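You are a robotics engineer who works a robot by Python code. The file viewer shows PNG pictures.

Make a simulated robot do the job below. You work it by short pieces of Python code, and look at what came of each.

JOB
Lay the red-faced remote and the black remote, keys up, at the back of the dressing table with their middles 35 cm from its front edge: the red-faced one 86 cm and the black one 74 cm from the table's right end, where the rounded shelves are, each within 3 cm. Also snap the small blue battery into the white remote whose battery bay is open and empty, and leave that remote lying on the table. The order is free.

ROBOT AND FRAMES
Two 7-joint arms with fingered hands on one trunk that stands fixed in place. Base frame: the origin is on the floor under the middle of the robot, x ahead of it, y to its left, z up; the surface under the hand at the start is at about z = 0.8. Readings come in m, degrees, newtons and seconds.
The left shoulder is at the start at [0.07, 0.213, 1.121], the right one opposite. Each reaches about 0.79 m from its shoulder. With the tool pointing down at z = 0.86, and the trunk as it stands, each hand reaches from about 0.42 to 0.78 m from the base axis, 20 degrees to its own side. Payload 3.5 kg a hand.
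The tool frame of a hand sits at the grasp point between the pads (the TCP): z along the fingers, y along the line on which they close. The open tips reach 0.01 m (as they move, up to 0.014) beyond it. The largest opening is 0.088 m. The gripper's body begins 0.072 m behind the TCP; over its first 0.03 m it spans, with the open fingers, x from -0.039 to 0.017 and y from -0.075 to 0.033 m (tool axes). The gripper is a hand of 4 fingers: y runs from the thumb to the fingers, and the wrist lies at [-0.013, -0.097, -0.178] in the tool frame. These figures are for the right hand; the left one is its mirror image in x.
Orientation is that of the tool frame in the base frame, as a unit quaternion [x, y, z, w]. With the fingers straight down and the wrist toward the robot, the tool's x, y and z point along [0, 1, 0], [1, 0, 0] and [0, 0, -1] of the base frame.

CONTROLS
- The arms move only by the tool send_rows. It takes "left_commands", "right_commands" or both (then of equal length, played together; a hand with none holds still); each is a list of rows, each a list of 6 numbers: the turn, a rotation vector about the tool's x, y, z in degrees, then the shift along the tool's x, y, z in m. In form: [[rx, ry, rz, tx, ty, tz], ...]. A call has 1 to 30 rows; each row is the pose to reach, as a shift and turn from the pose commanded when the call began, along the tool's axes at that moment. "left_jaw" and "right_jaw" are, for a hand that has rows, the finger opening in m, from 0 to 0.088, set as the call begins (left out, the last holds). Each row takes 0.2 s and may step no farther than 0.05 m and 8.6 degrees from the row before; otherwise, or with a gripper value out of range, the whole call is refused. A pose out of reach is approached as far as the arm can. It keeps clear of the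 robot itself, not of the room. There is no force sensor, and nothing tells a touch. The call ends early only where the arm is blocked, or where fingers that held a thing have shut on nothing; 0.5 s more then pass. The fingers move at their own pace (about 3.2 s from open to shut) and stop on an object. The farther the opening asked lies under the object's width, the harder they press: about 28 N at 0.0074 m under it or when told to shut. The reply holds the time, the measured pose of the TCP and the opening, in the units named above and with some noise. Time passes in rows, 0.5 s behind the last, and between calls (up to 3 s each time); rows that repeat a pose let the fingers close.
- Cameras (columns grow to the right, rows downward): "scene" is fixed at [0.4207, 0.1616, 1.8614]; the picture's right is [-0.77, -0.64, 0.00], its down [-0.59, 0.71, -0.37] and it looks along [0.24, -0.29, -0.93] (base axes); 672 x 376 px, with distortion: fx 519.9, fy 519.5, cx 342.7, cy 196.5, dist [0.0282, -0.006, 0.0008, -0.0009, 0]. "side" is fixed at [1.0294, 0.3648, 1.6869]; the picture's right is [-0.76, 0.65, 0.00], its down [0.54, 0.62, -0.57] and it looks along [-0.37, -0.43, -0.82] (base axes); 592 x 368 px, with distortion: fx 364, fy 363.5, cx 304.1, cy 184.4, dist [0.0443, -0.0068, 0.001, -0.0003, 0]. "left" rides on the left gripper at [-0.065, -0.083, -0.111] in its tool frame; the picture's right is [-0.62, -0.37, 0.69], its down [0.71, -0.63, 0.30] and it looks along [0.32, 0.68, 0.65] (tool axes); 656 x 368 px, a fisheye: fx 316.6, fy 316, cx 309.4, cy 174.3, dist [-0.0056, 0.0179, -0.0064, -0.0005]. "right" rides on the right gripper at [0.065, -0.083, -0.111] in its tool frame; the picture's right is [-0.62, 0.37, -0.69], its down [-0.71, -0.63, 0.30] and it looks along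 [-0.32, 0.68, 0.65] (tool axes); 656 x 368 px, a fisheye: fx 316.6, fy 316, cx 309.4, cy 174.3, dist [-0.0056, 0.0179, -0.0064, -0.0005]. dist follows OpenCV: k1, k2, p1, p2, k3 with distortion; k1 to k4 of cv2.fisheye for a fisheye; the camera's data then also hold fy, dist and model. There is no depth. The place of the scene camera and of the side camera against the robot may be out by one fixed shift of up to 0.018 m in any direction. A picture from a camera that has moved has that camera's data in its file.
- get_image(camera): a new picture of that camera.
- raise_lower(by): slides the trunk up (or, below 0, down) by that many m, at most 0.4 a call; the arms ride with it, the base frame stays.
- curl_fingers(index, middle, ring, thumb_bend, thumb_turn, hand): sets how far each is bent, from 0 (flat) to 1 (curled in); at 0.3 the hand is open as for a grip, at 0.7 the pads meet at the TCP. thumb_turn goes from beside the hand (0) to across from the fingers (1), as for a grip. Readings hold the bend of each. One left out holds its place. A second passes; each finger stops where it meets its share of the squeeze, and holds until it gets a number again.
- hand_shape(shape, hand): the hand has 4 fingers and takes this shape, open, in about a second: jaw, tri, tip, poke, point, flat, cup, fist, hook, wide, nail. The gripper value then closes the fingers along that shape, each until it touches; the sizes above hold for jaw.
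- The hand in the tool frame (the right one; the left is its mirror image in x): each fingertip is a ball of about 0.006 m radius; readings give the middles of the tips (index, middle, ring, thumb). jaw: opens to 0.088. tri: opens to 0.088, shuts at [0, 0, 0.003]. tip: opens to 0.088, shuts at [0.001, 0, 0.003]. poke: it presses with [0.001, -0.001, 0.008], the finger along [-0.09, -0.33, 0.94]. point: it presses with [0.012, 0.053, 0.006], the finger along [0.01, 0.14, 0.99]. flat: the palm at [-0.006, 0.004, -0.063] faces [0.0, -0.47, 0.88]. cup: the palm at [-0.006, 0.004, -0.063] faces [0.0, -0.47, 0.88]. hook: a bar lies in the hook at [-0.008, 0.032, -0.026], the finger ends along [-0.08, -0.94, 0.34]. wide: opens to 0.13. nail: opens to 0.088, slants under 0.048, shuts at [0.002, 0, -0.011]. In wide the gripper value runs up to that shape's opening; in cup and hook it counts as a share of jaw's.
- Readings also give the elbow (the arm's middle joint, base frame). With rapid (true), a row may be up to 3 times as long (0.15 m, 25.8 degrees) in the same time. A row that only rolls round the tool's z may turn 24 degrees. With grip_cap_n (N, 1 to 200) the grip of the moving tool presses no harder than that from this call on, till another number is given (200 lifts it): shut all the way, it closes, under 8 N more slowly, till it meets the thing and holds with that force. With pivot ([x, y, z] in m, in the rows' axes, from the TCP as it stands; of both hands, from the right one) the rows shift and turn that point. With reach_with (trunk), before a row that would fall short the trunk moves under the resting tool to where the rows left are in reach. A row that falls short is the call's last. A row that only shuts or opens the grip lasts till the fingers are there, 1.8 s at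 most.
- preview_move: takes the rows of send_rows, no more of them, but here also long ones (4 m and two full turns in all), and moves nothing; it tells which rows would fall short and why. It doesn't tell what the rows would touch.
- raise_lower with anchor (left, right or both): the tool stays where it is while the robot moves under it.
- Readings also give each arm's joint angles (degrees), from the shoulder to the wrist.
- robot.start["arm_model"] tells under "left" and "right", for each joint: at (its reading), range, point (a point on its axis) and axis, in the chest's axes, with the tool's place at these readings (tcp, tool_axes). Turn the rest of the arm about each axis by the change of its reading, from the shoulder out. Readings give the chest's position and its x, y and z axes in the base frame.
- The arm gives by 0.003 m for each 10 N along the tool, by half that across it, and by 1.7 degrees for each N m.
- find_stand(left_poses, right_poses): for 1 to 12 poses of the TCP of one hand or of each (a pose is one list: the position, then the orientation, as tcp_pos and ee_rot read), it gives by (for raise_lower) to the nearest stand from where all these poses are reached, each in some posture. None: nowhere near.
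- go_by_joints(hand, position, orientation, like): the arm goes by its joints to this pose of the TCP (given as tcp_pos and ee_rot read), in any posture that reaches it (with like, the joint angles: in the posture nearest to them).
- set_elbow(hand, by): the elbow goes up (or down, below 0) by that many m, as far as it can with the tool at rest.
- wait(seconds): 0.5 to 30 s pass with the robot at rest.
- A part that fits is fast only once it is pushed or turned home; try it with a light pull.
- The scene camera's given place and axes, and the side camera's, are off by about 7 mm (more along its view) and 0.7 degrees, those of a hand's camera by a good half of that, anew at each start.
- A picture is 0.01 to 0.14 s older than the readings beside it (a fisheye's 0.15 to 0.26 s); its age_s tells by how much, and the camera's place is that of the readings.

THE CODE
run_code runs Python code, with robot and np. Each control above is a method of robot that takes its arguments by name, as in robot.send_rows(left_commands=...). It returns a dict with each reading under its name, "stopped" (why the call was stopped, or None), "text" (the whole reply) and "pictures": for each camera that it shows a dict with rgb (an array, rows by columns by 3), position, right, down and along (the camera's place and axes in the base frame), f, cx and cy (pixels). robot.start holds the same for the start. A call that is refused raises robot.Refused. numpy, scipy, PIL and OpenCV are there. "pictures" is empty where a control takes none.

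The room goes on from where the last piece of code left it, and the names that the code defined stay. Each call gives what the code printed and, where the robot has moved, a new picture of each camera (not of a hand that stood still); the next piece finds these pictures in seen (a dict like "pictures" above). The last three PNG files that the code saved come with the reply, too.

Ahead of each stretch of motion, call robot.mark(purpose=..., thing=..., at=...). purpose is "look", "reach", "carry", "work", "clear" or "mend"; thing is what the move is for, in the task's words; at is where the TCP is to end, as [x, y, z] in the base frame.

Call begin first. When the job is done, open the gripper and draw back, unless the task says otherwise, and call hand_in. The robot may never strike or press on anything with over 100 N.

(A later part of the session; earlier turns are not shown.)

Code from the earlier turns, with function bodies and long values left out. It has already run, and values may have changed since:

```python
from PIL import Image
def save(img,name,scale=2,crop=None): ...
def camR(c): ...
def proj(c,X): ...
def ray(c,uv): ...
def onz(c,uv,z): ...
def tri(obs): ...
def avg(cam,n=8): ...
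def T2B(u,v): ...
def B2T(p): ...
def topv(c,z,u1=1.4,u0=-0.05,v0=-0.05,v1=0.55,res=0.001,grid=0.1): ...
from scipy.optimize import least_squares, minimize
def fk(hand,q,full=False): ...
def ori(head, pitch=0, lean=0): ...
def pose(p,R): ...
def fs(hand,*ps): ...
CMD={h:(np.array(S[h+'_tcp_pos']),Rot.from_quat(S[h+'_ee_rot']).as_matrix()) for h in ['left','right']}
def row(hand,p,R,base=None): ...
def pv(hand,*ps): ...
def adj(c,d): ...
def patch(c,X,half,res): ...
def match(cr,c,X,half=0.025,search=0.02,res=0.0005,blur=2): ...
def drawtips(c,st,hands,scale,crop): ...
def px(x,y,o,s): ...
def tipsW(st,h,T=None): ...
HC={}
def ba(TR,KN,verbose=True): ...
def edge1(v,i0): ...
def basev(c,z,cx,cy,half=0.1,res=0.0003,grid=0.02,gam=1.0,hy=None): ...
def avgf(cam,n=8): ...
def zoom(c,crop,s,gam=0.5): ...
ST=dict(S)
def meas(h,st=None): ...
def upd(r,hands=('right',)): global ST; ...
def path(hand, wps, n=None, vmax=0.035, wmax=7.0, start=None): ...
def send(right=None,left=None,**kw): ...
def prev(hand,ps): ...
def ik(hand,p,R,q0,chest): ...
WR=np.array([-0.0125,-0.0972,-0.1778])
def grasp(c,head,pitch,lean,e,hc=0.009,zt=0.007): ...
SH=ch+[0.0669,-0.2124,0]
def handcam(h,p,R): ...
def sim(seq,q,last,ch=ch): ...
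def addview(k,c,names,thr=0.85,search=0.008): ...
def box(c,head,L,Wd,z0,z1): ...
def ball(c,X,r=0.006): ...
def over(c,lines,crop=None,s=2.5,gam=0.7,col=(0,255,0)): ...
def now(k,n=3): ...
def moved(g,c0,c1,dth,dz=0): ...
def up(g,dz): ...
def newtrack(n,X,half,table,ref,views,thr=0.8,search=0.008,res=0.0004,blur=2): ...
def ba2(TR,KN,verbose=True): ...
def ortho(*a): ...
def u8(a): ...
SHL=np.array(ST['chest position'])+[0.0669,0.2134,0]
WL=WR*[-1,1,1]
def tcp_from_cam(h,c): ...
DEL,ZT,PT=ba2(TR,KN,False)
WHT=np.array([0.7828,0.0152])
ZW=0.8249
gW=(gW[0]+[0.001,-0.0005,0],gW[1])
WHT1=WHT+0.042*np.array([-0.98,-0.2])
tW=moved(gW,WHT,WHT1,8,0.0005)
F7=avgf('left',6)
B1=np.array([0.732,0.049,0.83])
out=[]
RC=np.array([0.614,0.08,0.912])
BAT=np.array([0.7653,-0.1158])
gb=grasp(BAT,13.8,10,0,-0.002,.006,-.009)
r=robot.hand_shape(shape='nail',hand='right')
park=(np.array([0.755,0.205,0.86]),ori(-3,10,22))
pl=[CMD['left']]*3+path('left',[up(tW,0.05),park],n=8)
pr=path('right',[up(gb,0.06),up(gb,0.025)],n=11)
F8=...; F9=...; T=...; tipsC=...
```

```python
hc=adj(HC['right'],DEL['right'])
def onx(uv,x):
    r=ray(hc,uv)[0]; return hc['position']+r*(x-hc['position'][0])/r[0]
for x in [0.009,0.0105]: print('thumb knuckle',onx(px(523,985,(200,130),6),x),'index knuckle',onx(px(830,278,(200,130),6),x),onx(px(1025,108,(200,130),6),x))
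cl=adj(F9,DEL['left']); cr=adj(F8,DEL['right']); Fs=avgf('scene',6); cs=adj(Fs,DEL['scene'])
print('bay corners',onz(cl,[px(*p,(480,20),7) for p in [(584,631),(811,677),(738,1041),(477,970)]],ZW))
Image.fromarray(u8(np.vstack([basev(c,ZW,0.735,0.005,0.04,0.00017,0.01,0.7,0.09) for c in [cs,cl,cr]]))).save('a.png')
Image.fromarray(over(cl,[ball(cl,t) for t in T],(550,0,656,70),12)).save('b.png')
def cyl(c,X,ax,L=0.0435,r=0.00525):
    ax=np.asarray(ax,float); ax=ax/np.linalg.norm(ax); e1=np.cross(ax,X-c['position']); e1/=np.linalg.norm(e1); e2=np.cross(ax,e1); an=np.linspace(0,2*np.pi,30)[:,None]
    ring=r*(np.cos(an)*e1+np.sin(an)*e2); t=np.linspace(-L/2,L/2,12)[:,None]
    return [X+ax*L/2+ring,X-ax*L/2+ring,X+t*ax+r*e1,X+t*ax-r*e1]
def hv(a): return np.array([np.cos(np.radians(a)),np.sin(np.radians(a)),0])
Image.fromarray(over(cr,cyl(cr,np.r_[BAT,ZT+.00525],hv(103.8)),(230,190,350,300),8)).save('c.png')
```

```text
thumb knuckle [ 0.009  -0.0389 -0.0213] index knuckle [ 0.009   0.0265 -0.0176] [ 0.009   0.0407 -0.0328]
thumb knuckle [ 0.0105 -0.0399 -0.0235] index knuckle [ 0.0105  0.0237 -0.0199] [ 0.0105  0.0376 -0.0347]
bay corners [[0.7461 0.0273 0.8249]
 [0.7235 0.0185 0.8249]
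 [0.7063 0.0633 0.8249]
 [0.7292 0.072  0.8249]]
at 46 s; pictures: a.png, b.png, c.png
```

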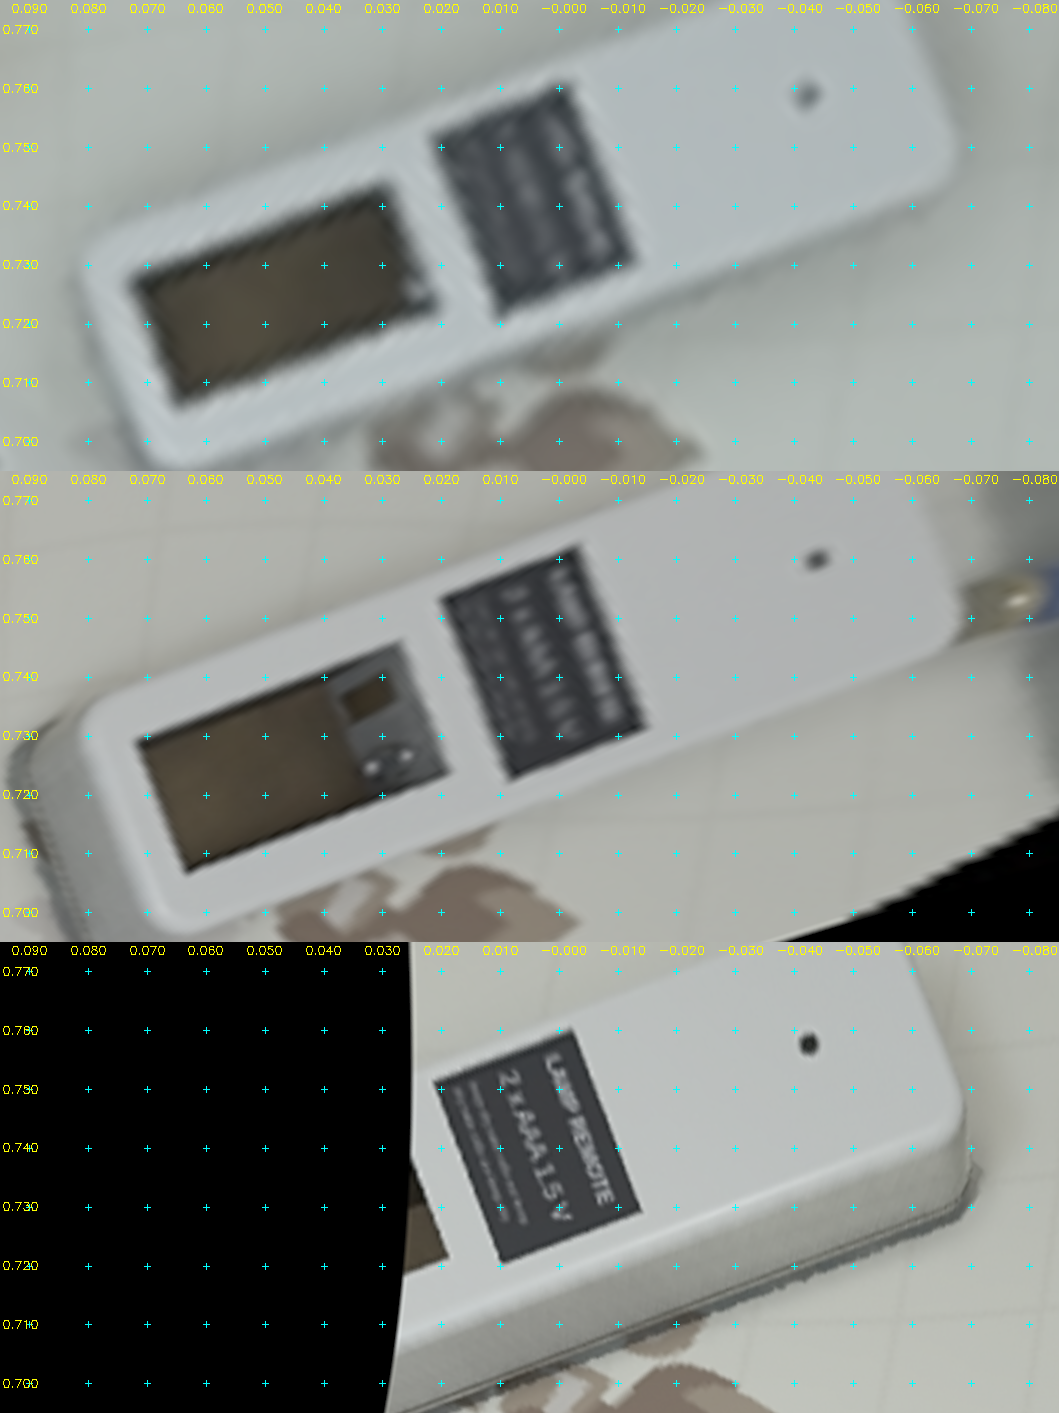

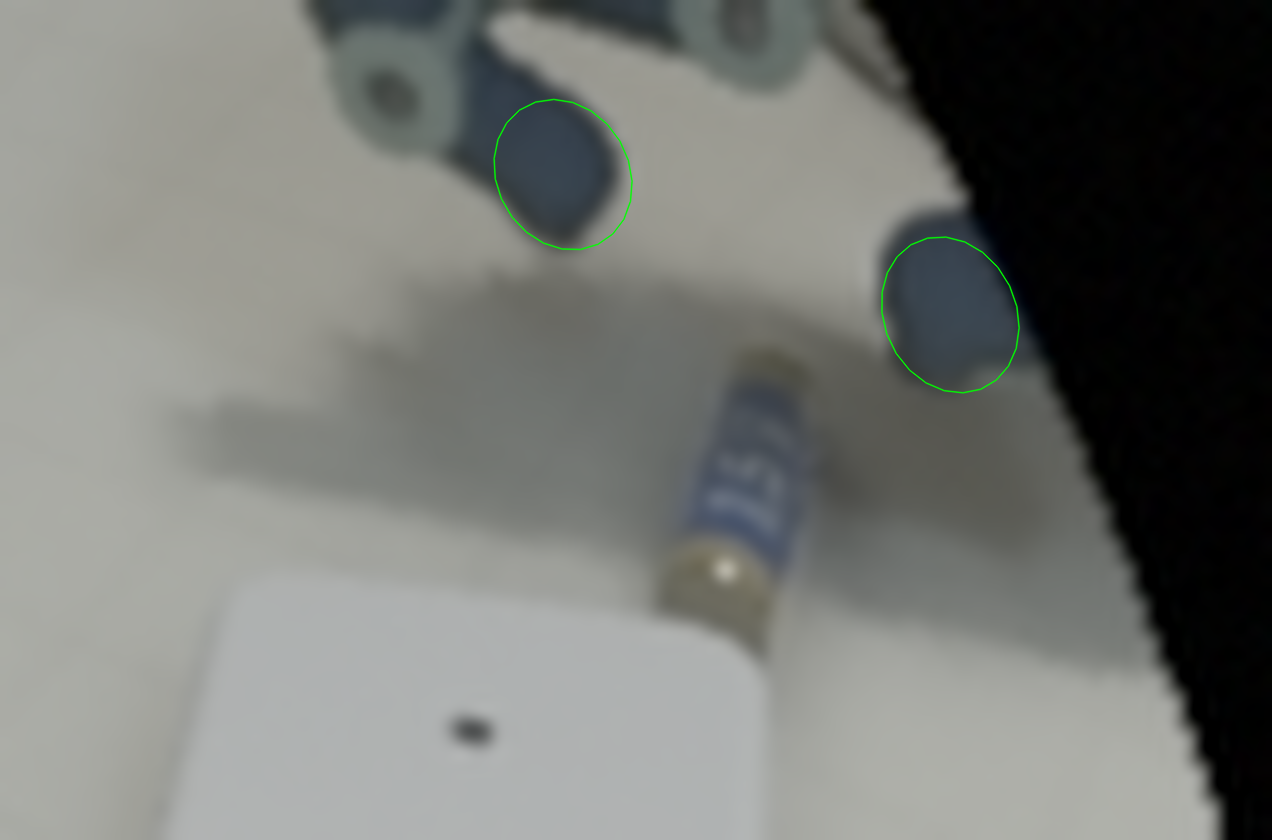

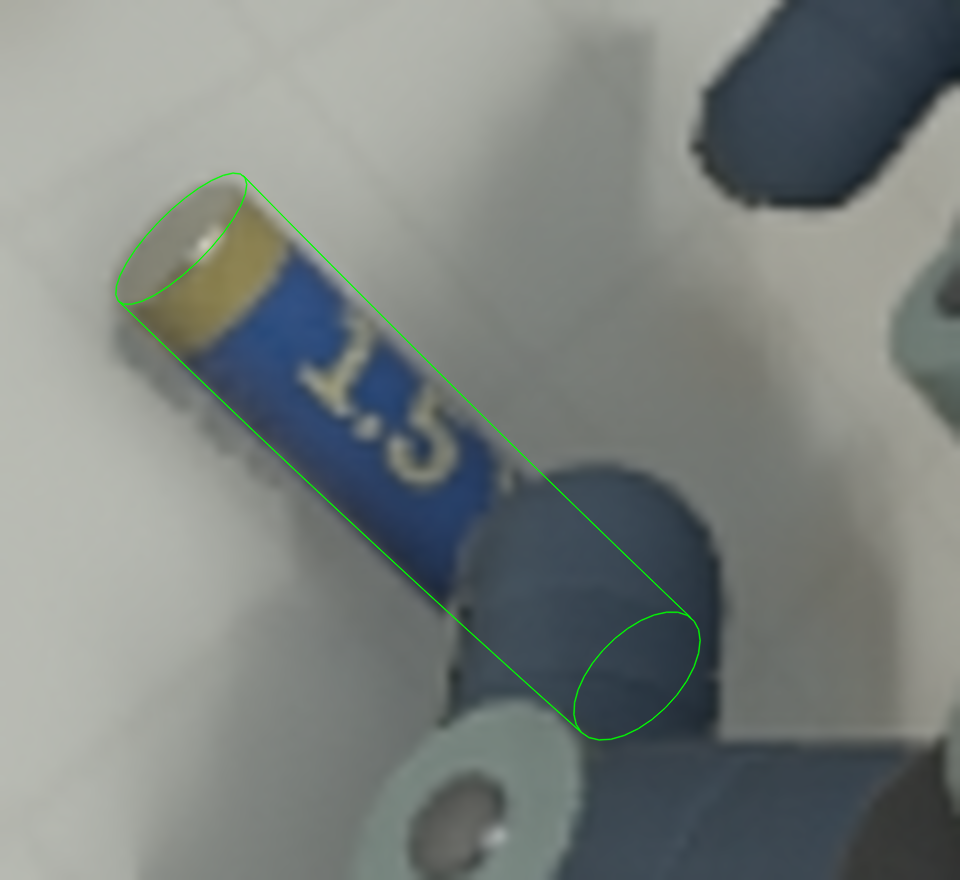

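```python
OFF=tcp_from_cam('right',F8)[0]-CMD['right'][0]
Rb=ori(13.8,9,0); mN=np.array([0.002,-0.0003,-0.0112])
gb=(np.r_[0.7651,-0.1158,ZT+0.0077]-Rb@mN-OFF,Rb); print(gb[0],np.linalg.norm(gb[0]+Rb@WR-SH)); prev('right',[gb])
if 'every row' in pv('right',gb)['text']:
    send(right=path('right',[gb],n=5))
    c0=avgf('right',2); print(tcp_from_cam('right',c0)[0]-gb[0],tipsC('right',c0)); l0=now('left',2)
    send(right=[gb],right_jaw=0.0,grip_cap_n=5)
    F10=avgf('right',4); T=tipsC('right',F10); print(tcp_from_cam('right',F10)[0]-gb[0],T)
    cr=adj(F10,DEL['right']); cl=now('left',4)
    Image.fromarray(np.hstack([zoom(c0,(250,170,370,300),6,.7),over(cr,cyl(cr,np.r_[BAT,ZT+.00525],hv(103.8))+[ball(cr,t) for t in T[[0,3]]],(250,170,370,300),6)])).save('a.png')
    Image.fromarray(np.hstack([zoom(l0,(570,0,650,70),9,.7),zoom(cl,(570,0,650,70),9,.7)])).save('b.png')
```

```text
[ 0.7687 -0.1202  0.8032] 0.5842481529448169
1 rows: every row is in reach
t 47.2 stopped None chest [0.0042, -0.0006, 0.99]
right [ 0.7694 -0.1199  0.8025] err mm [ 0.7  0.3 -0.7] deg [ 0.07 -0.14  0.05] open 0.0224 bend [0.71, 0.93, 0.95, 0.5, 1.0] 
  tips [[0.0019, 0.0166, -0.0113], [-0.0069, -0.0035, -0.04], [-0.0205, -0.006, -0.0458], [0.0028, -0.018, -0.0111]] 
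  q [103.0, 0.4, 25.4, 32.5, 12.5, -24.3, -28.8] elbow [0.364, -0.2028, 1.0311]
[ 0.0009  0.0012 -0.0013] [[ 0.7834 -0.1137  0.8157]
 [ 0.7618 -0.1281  0.8409]
 [ 0.7618 -0.1421  0.8462]
 [ 0.75   -0.121   0.8101]]
t 48.7 stopped None chest [0.0042, -0.0006, 0.99]
right [ 0.7693 -0.12    0.8026] err mm [ 0.6  0.2 -0.6] deg [ 0.07 -0.14  0.05] open 0.0029 bend [0.75, 0.96, 0.97, 0.5, 1.0] 
  tips [[0.0028, 0.0061, -0.0101], [-0.0074, -0.0032, -0.0426], [-0.0203, -0.0065, -0.0496], [0.0021, -0.0115, -0.0107]] 
  q [103.0, 0.4, 25.4, 32.5, 12.5, -24.4, -28.8] elbow [0.3621, -0.2025, 1.0318]
[ 0.0008  0.0009 -0.0012] [[ 0.7732 -0.1155  0.8129]
 [ 0.7618 -0.1289  0.8435]
 [ 0.7607 -0.1424  0.8499]
 [ 0.7564 -0.1204  0.8107]]
at 49 s; pictures: scene, right, side, a.png, b.png
```

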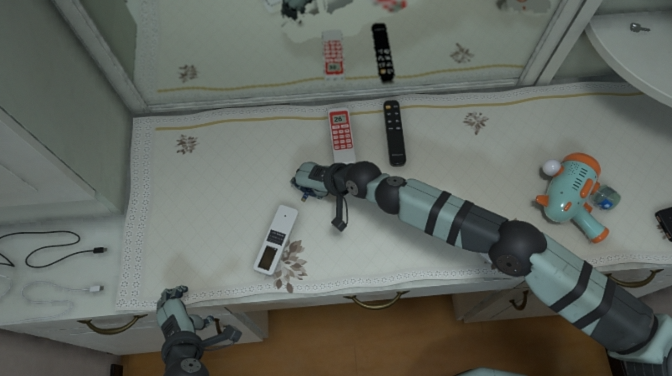

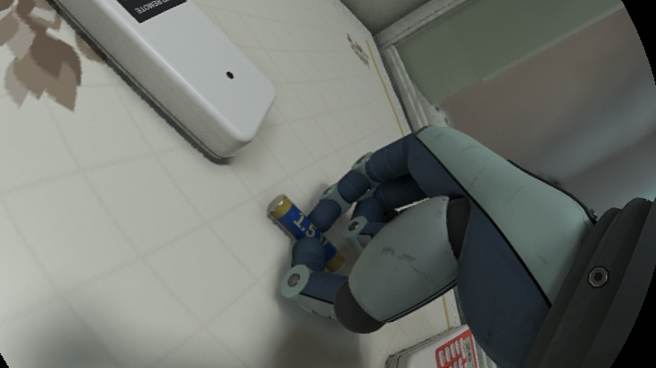

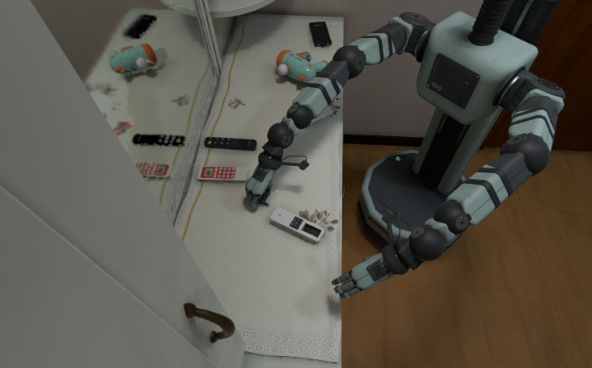

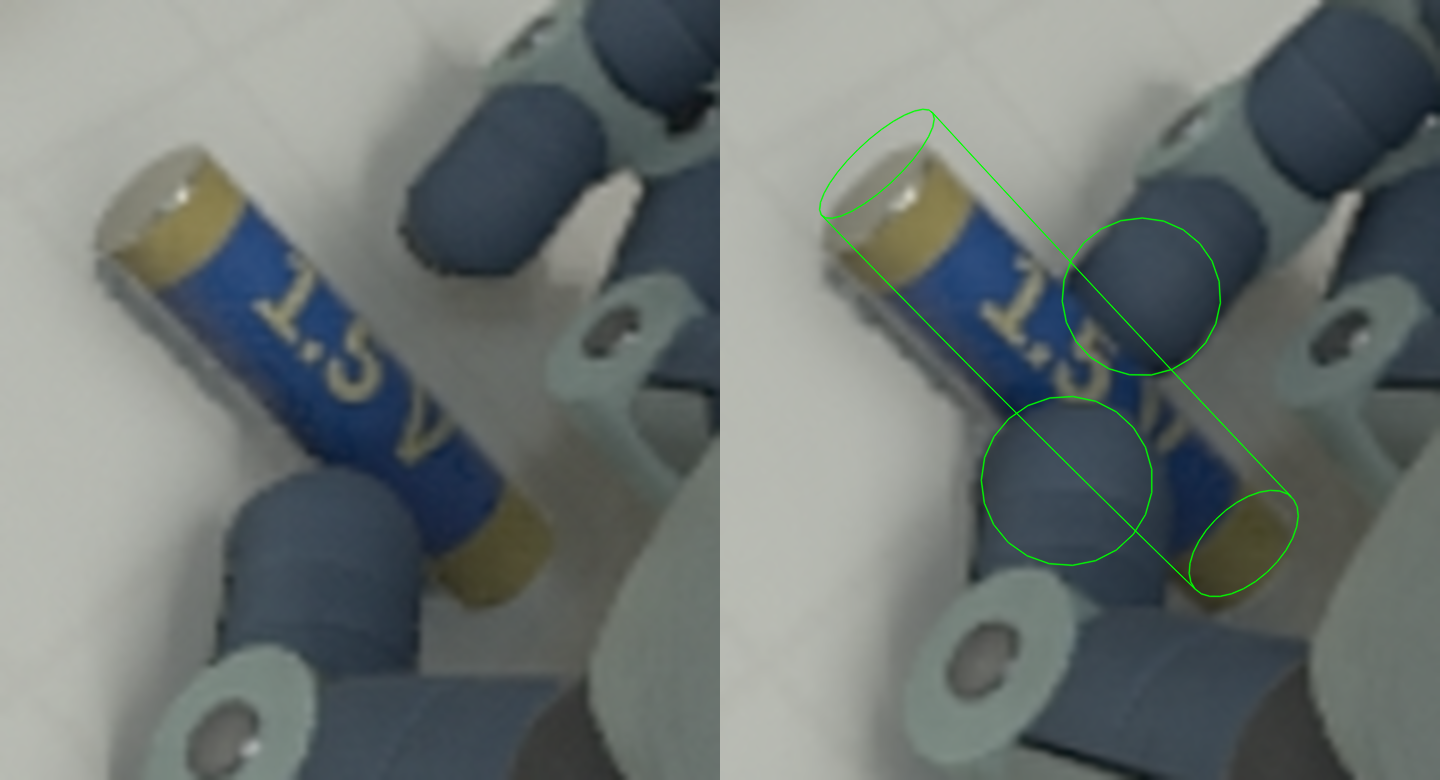

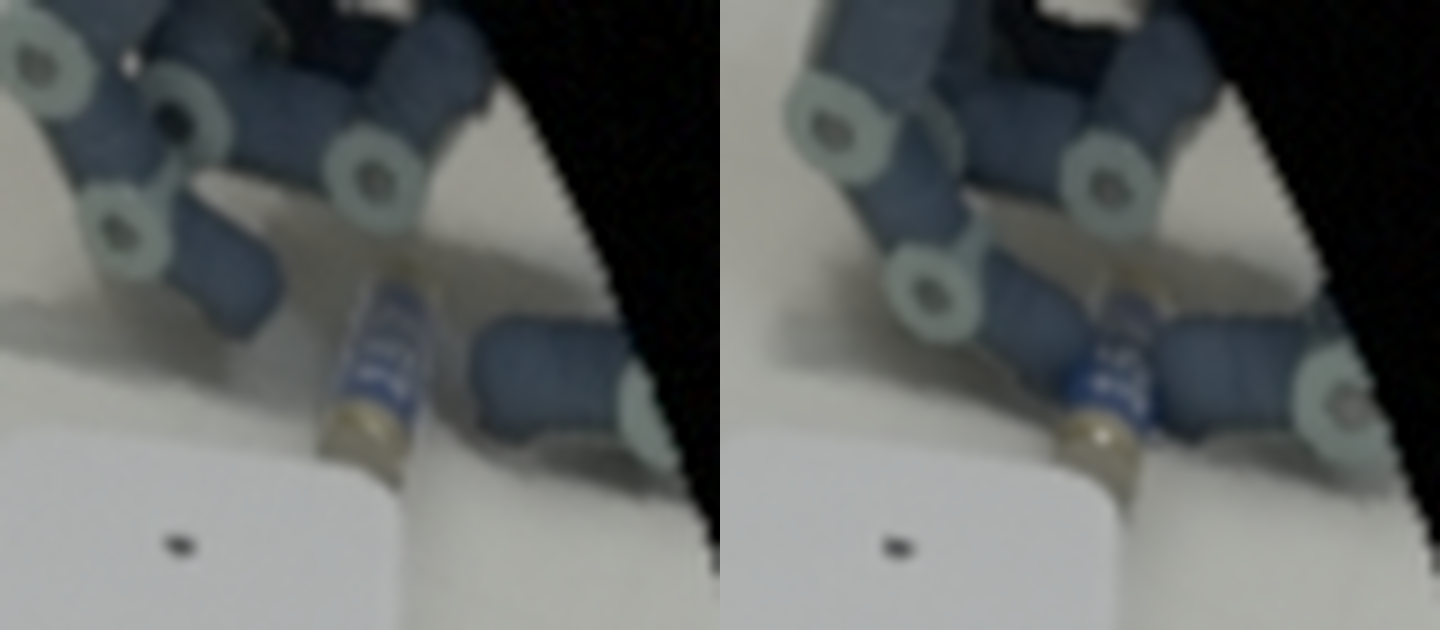

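```python
BAYH=110.8; BAYC=np.array([0.7255,0.046]); AX=hv(BAYH); LAT=hv(BAYH-90)
SEAT=np.r_[BAYC,0]+0.0058*LAT
robot.mark(purpose='carry',thing='small blue battery',at=[float(SEAT[0]),float(SEAT[1]),0.82])
send(right=[up(gb,d) for d in (0.004,0.012,0.020,0.026)])
F11=avgf('right',4); T=tipsC('right',F11); print(tcp_from_cam('right',F11)[0]-CMD['right'][0],T)
Image.fromarray(np.hstack([zoom(F10,(250,170,370,300),6,.7),zoom(F11,(250,170,370,300),6,.7)])).save('a.png')
Image.fromarray(zoom(now('left',4),(570,0,650,70),9,.7)).save('b.png')
```

```text
t 49.9 stopped None chest [0.0042, -0.0005, 0.99]
right [ 0.7692 -0.1212  0.829 ] err mm [ 0.5 -1.  -0.2] deg [ 0.07 -0.14  0.05] open 0.0028 bend [0.75, 0.99, 1.0, 0.5, 1.0] 
  tips [[0.0028, 0.0061, -0.0101], [-0.0073, -0.0017, -0.0474], [-0.0214, -0.005, -0.0527], [0.0021, -0.0115, -0.0107]] 
  q [105.8, 0.4, 25.2, 32.7, 13.3, -26.8, -28.5] elbow [0.3602, -0.2041, 1.0455]
[0.0012 0.001  0.0002] [[ 0.7736 -0.1155  0.8403]
 [ 0.7628 -0.1286  0.8759]
 [ 0.7622 -0.1433  0.8806]
 [ 0.7568 -0.1203  0.8381]]
at 50 s; pictures: scene, right, side, a.png, b.png
```

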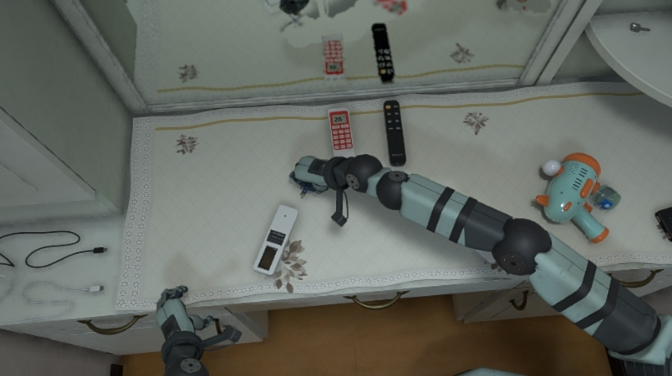

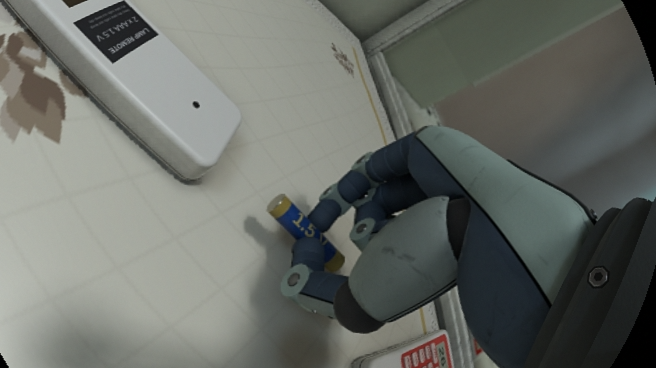

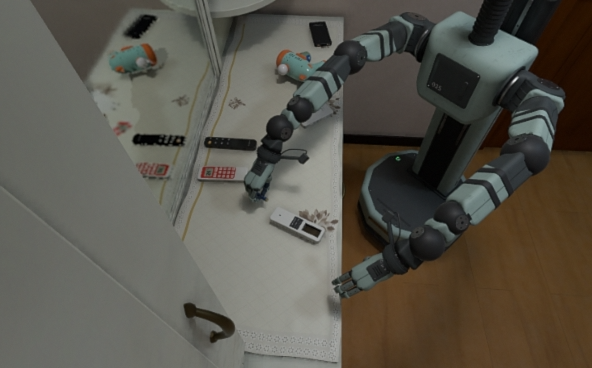

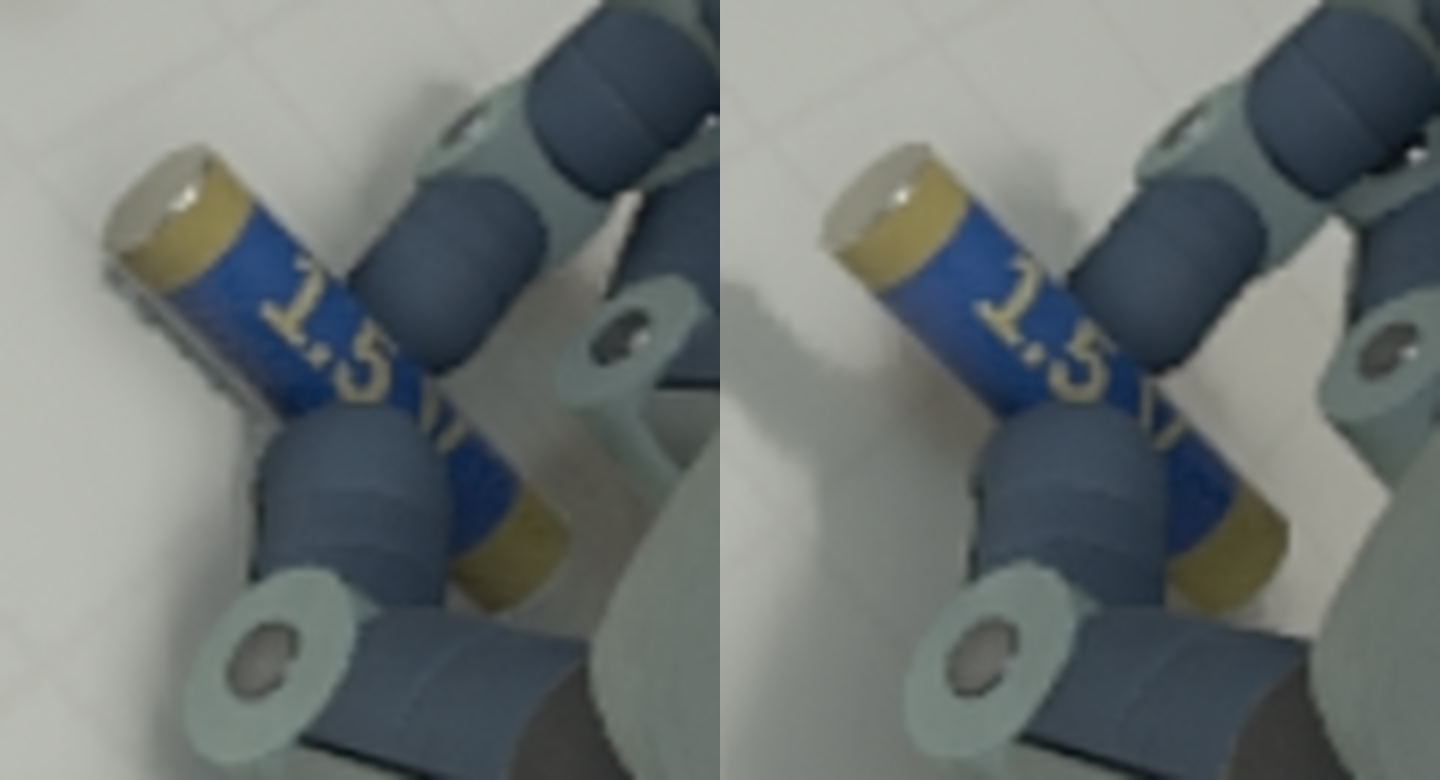

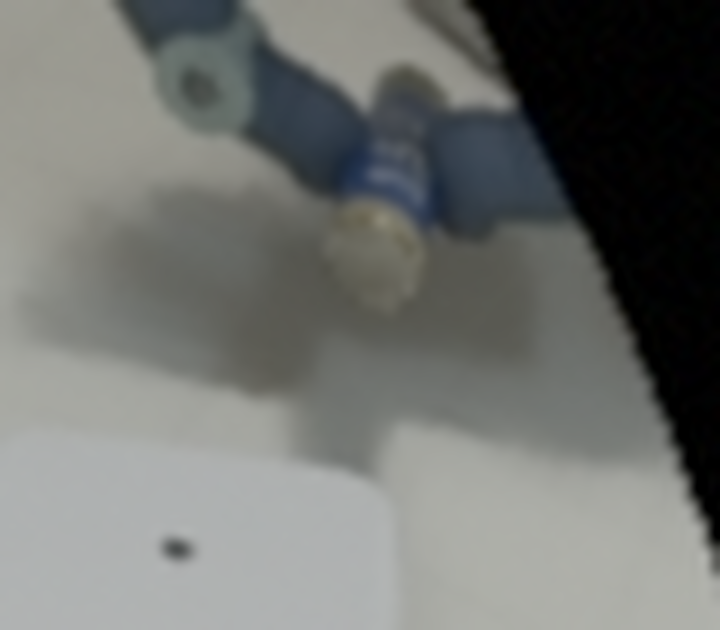

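```python
tb=moved(gb,[0.7656,-0.1158],SEAT,7.0,ZW-ZT)   # battery bottom at rim level
print(tb[0],np.linalg.norm(tb[0]+tb[1]@WR-SH))
ps=path('right',[(gb[0]+[-0.002,0.01,0.045],gb[1]),up(tb,0.024),up(tb,0.007)],vmax=0.025); prev('right',ps+[up(tb,-0.005)])
if 'every row' in pv('right',*(ps+[up(tb,-0.005)]))['text']:
    robot.mark(purpose='carry',thing='small blue battery',at=list(map(float,tb[0])))
    send(right=ps)
    G1={k:avgf(k,5) for k in ['right','left','side','scene']}
    print(tcp_from_cam('right',G1['right'])[0]-CMD['right'][0],G1['left']['position']-F9['position'])
    Image.fromarray(zoom(G1['right'],(220,150,380,330),7,.7)).save('a.png')
    Image.fromarray(zoom(G1['left'],(510,50,656,200),8,.7)).save('b.png')
```

```text
[0.7345 0.044  0.8236] 0.5890163625005559
11 rows: every row is in reach
t 53.0 stopped None chest [0.0053, 0.0007, 0.9902]
right [0.7358 0.0444 0.8318] err mm [1.3 0.4 1.2] deg [-0.25 -0.03  0.02] open 0.0028 bend [0.75, 0.99, 1.0, 0.5, 1.0] 
  tips [[0.0028, 0.0061, -0.0101], [-0.0073, -0.0017, -0.0474], [-0.0214, -0.005, -0.0527], [0.0021, -0.0115, -0.0107]] 
  q [103.0, -17.5, 24.3, 24.0, 17.2, -29.7, -22.4] elbow [0.3466, -0.1104, 1.0278]
[0.0009 0.0012 0.0013] [-0.0002  0.0002 -0.0012]
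at 53 s; pictures: scene, right, side, a.png, b.png
```

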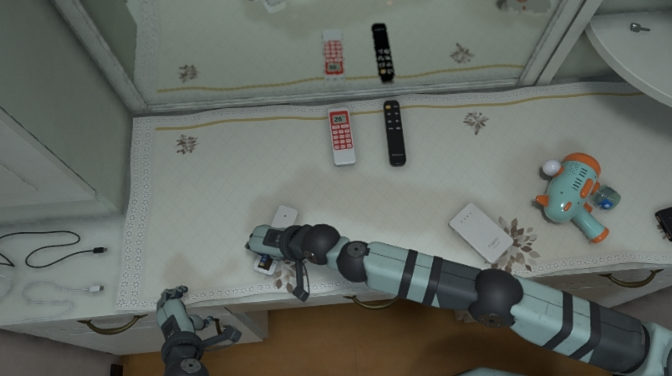

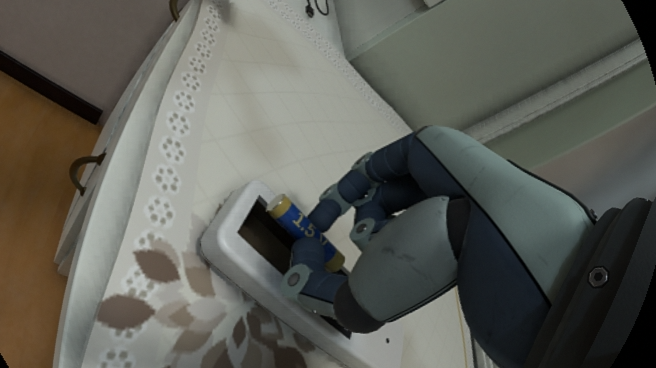

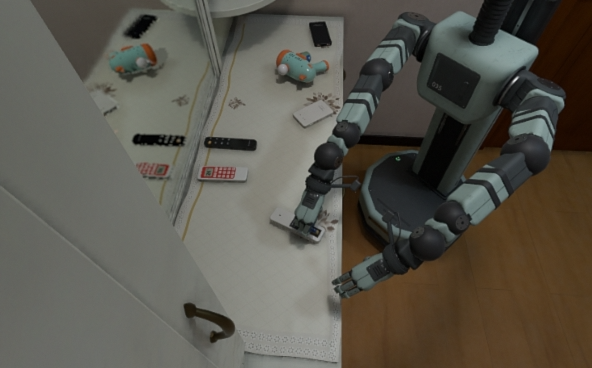

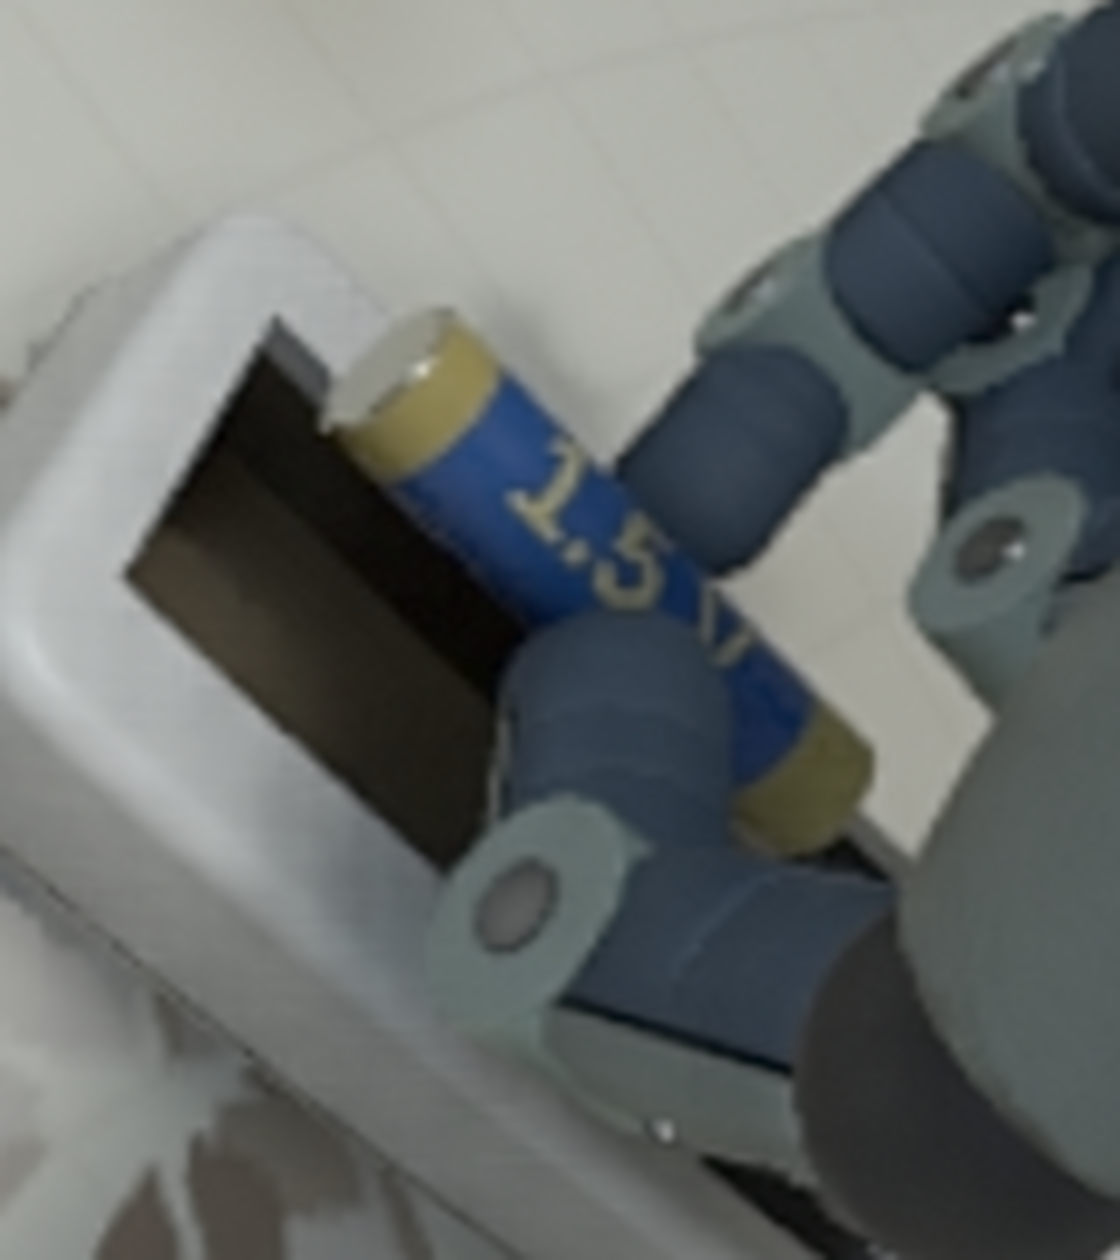

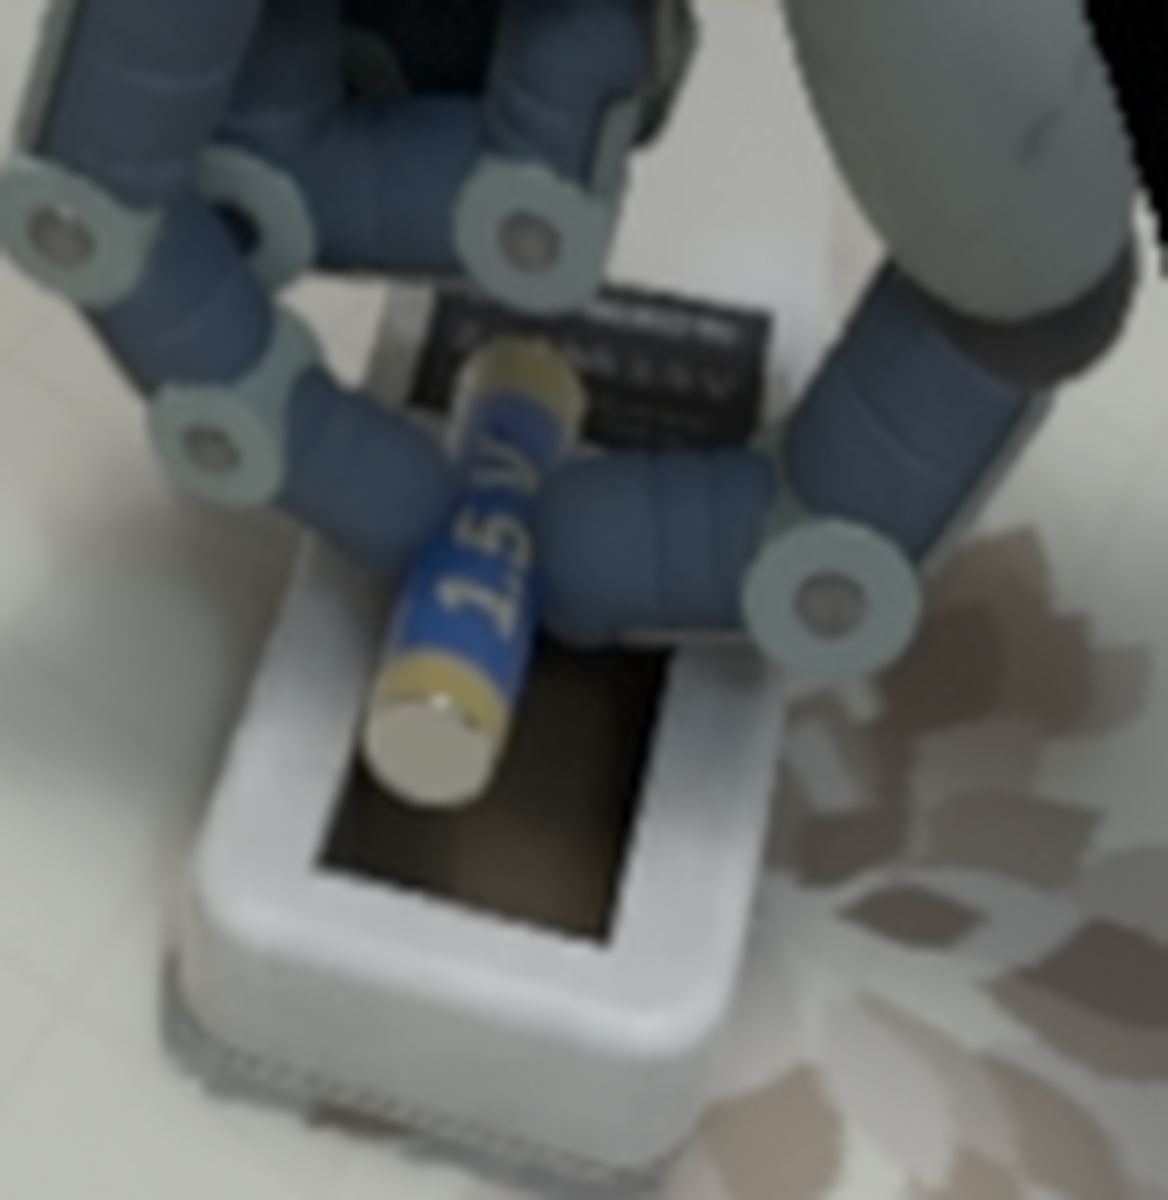

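```python
BO=np.r_[BAYC,ZW]; BR=np.array([AX,LAT,[0,0,1.]])
def Bw(a,b,z=0): return BO+np.array([a,b,z])@BR/1000
def toB(X): return (np.asarray(X)-BO)@BR.T*1000
HL,HW=23.9,12.15
def regist(c,pts,uvs,sr=0.15):
    f=lambda d: np.r_[((proj(adj(c,d),np.array(pts))-np.array(uvs))/0.3).ravel(),d[:3]/0.002,d[3:]/np.radians(sr)]
    s=least_squares(f,np.zeros(6),x_scale=0.01); c2=adj(c,s.x); print('shift mm',(c2['position']-c['position'])*1000,'res',np.round(s.fun[:-6]*.3,1)); return c2
DOT=onz(adj(F9,DEL['left']),px(765,286,(480,20),7),ZW-0.0004)
CLb=regist(adj(F9,DEL['left']),[Bw(-HL,HW),Bw(-HL,-HW),Bw(HL,-HW),Bw(HL,HW)],[px(*p,(480,20),7) for p in [(584,631),(811,677),(738,1041),(477,970)]])
DOT=onz(CLb,px(765,286,(480,20),7),ZW-0.0004); print(toB(DOT))
cl=dict(CLb); cl['rgb']=G1['left']['rgb']
cl=regist(cl,[Bw(HL,-HW),Bw(HL,HW)],[px(*p,(510,50),8) for p in [(609,948),(312,867)]])
g=G1['right']['rgb'][335:348,381:395].mean(2); w=np.clip(np.median(g)-g-10,0,None); duv=np.array([381+(w.sum(0)*np.arange(14)).sum()/w.sum(),335+(w.sum(1)*np.arange(13)).sum()/w.sum()]); print(duv)
cr=regist(adj(G1['right'],DEL['right']),[Bw(HL,HW),Bw(HL,-HW),DOT],[px(275,313,(220,150),7),px(122,575,(220,150),7),duv])
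def fitbat(sil,ends,x0):
    def ax(x): return np.array([np.cos(x[3])*np.cos(x[4]),np.sin(x[3])*np.cos(x[4]),np.sin(x[4])])@BR
    def f(x):
        X=Bw(*x[:3]); a=ax(x); r=[]
        for c,uv in sil:
            d=ray(c,uv)[0]; n=np.cross(d,a); n/=np.linalg.norm(n); r.append((abs((c['position']-X)@n)-0.00515)/0.0002)
        for c,uv,s_ in ends: r+=list((proj(c,X+a*s_)-uv)/0.4)
        return np.array(r)
    s=least_squares(f,x0); print('battery a,b,z mm',s.x[:3],'yaw,tilt deg',np.degrees(s.x[3:]),'res',np.round(s.fun,1)); return Bw(*s.x[:3]),ax(s.x)
sil=[(cr,px(*p,(220,150),7)) for p in [(470,328),(502,366),(595,460),(750,625),(820,700),(345,440),(388,483),(500,600)]]+[(cl,px(*p,(510,50),8)) for p in [(368,712),(387,645),(450,420),(508,730),(533,645),(581,425)]]
Xb,ab=fitbat(sil,[(cr,px(389,366,(220,150),7),0.0222),(cl,px(429,753,(510,50),8),0.0222)],[0,6,13,0,0])
Image.fromarray(np.hstack([over(cr,cyl(cr,Xb+ab*.0005,ab)+box(BAYC,BAYH,.0478,.0243,ZW-.012,ZW),(220,170,360,300),5.5),over(cl,cyl(cl,Xb+ab*.0005,ab)+box(BAYC,BAYH,.0478,.0243,ZW-.012,ZW),(520,70,640,200),5.5)])).save('a.png')
```

```text
shift mm [-0.4351  0.2386 -0.4984] res [-0.  -0.2  0.1  0.1 -0.1 -0.   0.1  0. ]
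[-95.6589  -0.2285  -0.4   ]
shift mm [ 0.3769  0.2577 -0.219 ] res [-0. -0.  0.  0.]
[387.2009 340.2115]
shift mm [ 0.0316 -0.253  -2.4257] res [ 0.1 -0.1 -0.   0.1 -0.1 -0. ]
battery a,b,z mm [-1.51    3.989  11.5633] yaw,tilt deg [ 0.2844 -0.1453] res [-0.5 -1.2  0.  -0.1 -0.4 -1.  -1.2 -0.4  0.7  1.5  2.4  1.1  2.3  1.3 -0.4 -0.5  0.1 -1.1]
at 53 s; pictures: a.png
```

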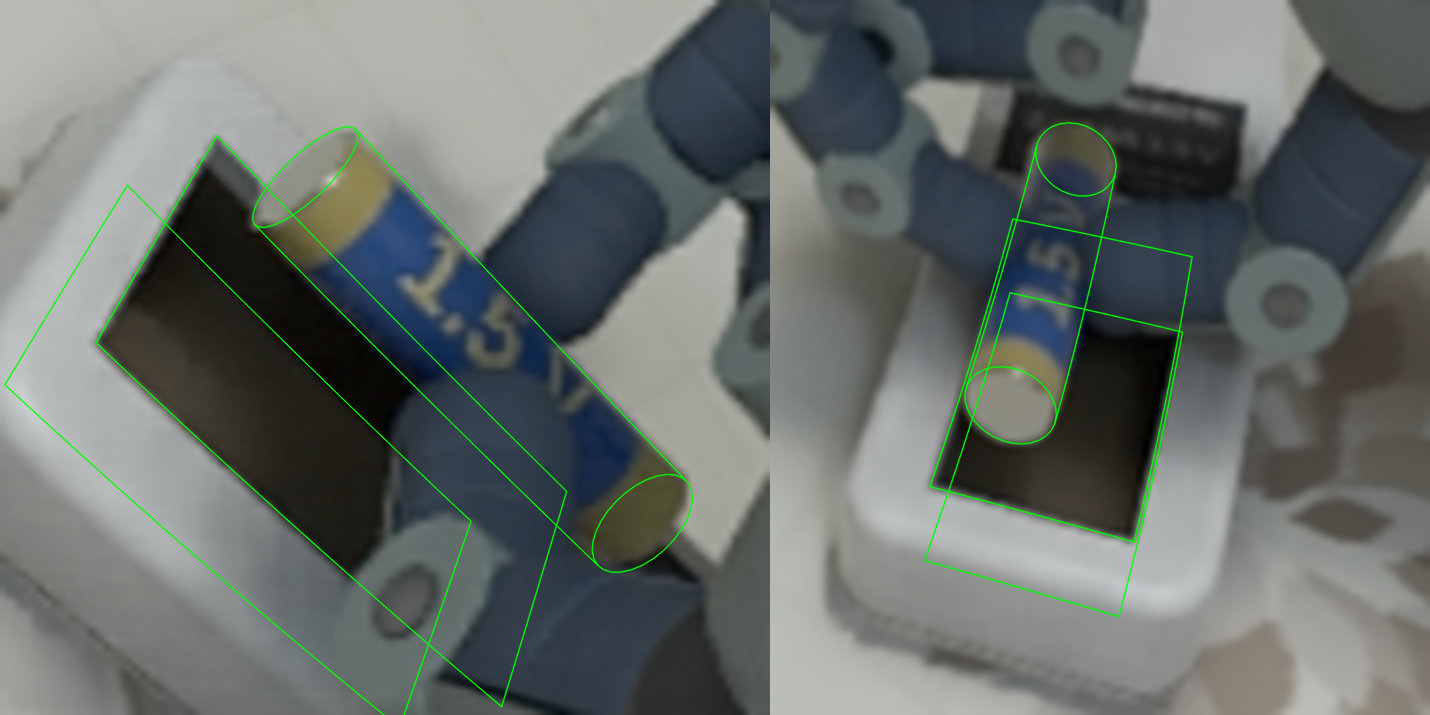

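```python
r_=ray(CLb,px(637,695,(480,20),7))[0]; t_=((Bw(-HL,0)-CLb['position'])@AX)/(r_@AX); print('plate',toB(CLb['position']+r_*t_))
p0,R0=CMD['right']; dl=0.0015*AX+0.0015*LAT
ps=[(p0+dl*0.7-[0,0,.001],R0),(p0+dl-[0,0,.004],R0),(p0+dl-[0,0,.0065],R0),(p0+dl-[0,0,.008],R0)]; prev('right',ps)
if 'every row' in pv('right',*ps)['text']:
    send(right=ps)
    G2={k:avgf(k,5) for k in ['right','left']}
    Image.fromarray(zoom(G2['right'],(220,150,380,330),7,.7)).save('a.png')
    Image.fromarray(zoom(G2['left'],(510,50,656,200),8,.7)).save('b.png')
```

```text
plate [-23.9      6.1267  -6.7414]
4 rows: every row is in reach
t 54.3 stopped None chest [0.0054, 0.0007, 0.9902]
right [0.7368 0.0453 0.8234] err mm [ 1.4 -0.7  0.8] deg [-0.34  0.03  0.01] open 0.0028 bend [0.75, 0.99, 1.0, 0.5, 1.0] 
  tips [[0.0028, 0.0061, -0.0101], [-0.0073, -0.0017, -0.0474], [-0.0214, -0.005, -0.0527], [0.0021, -0.0115, -0.0107]] 
  q [100.8, -18.2, 23.0, 21.1, 16.6, -30.5, -22.1] elbow [0.3474, -0.1098, 1.0168]
at 54 s; pictures: scene, right, side, a.png, b.png
```

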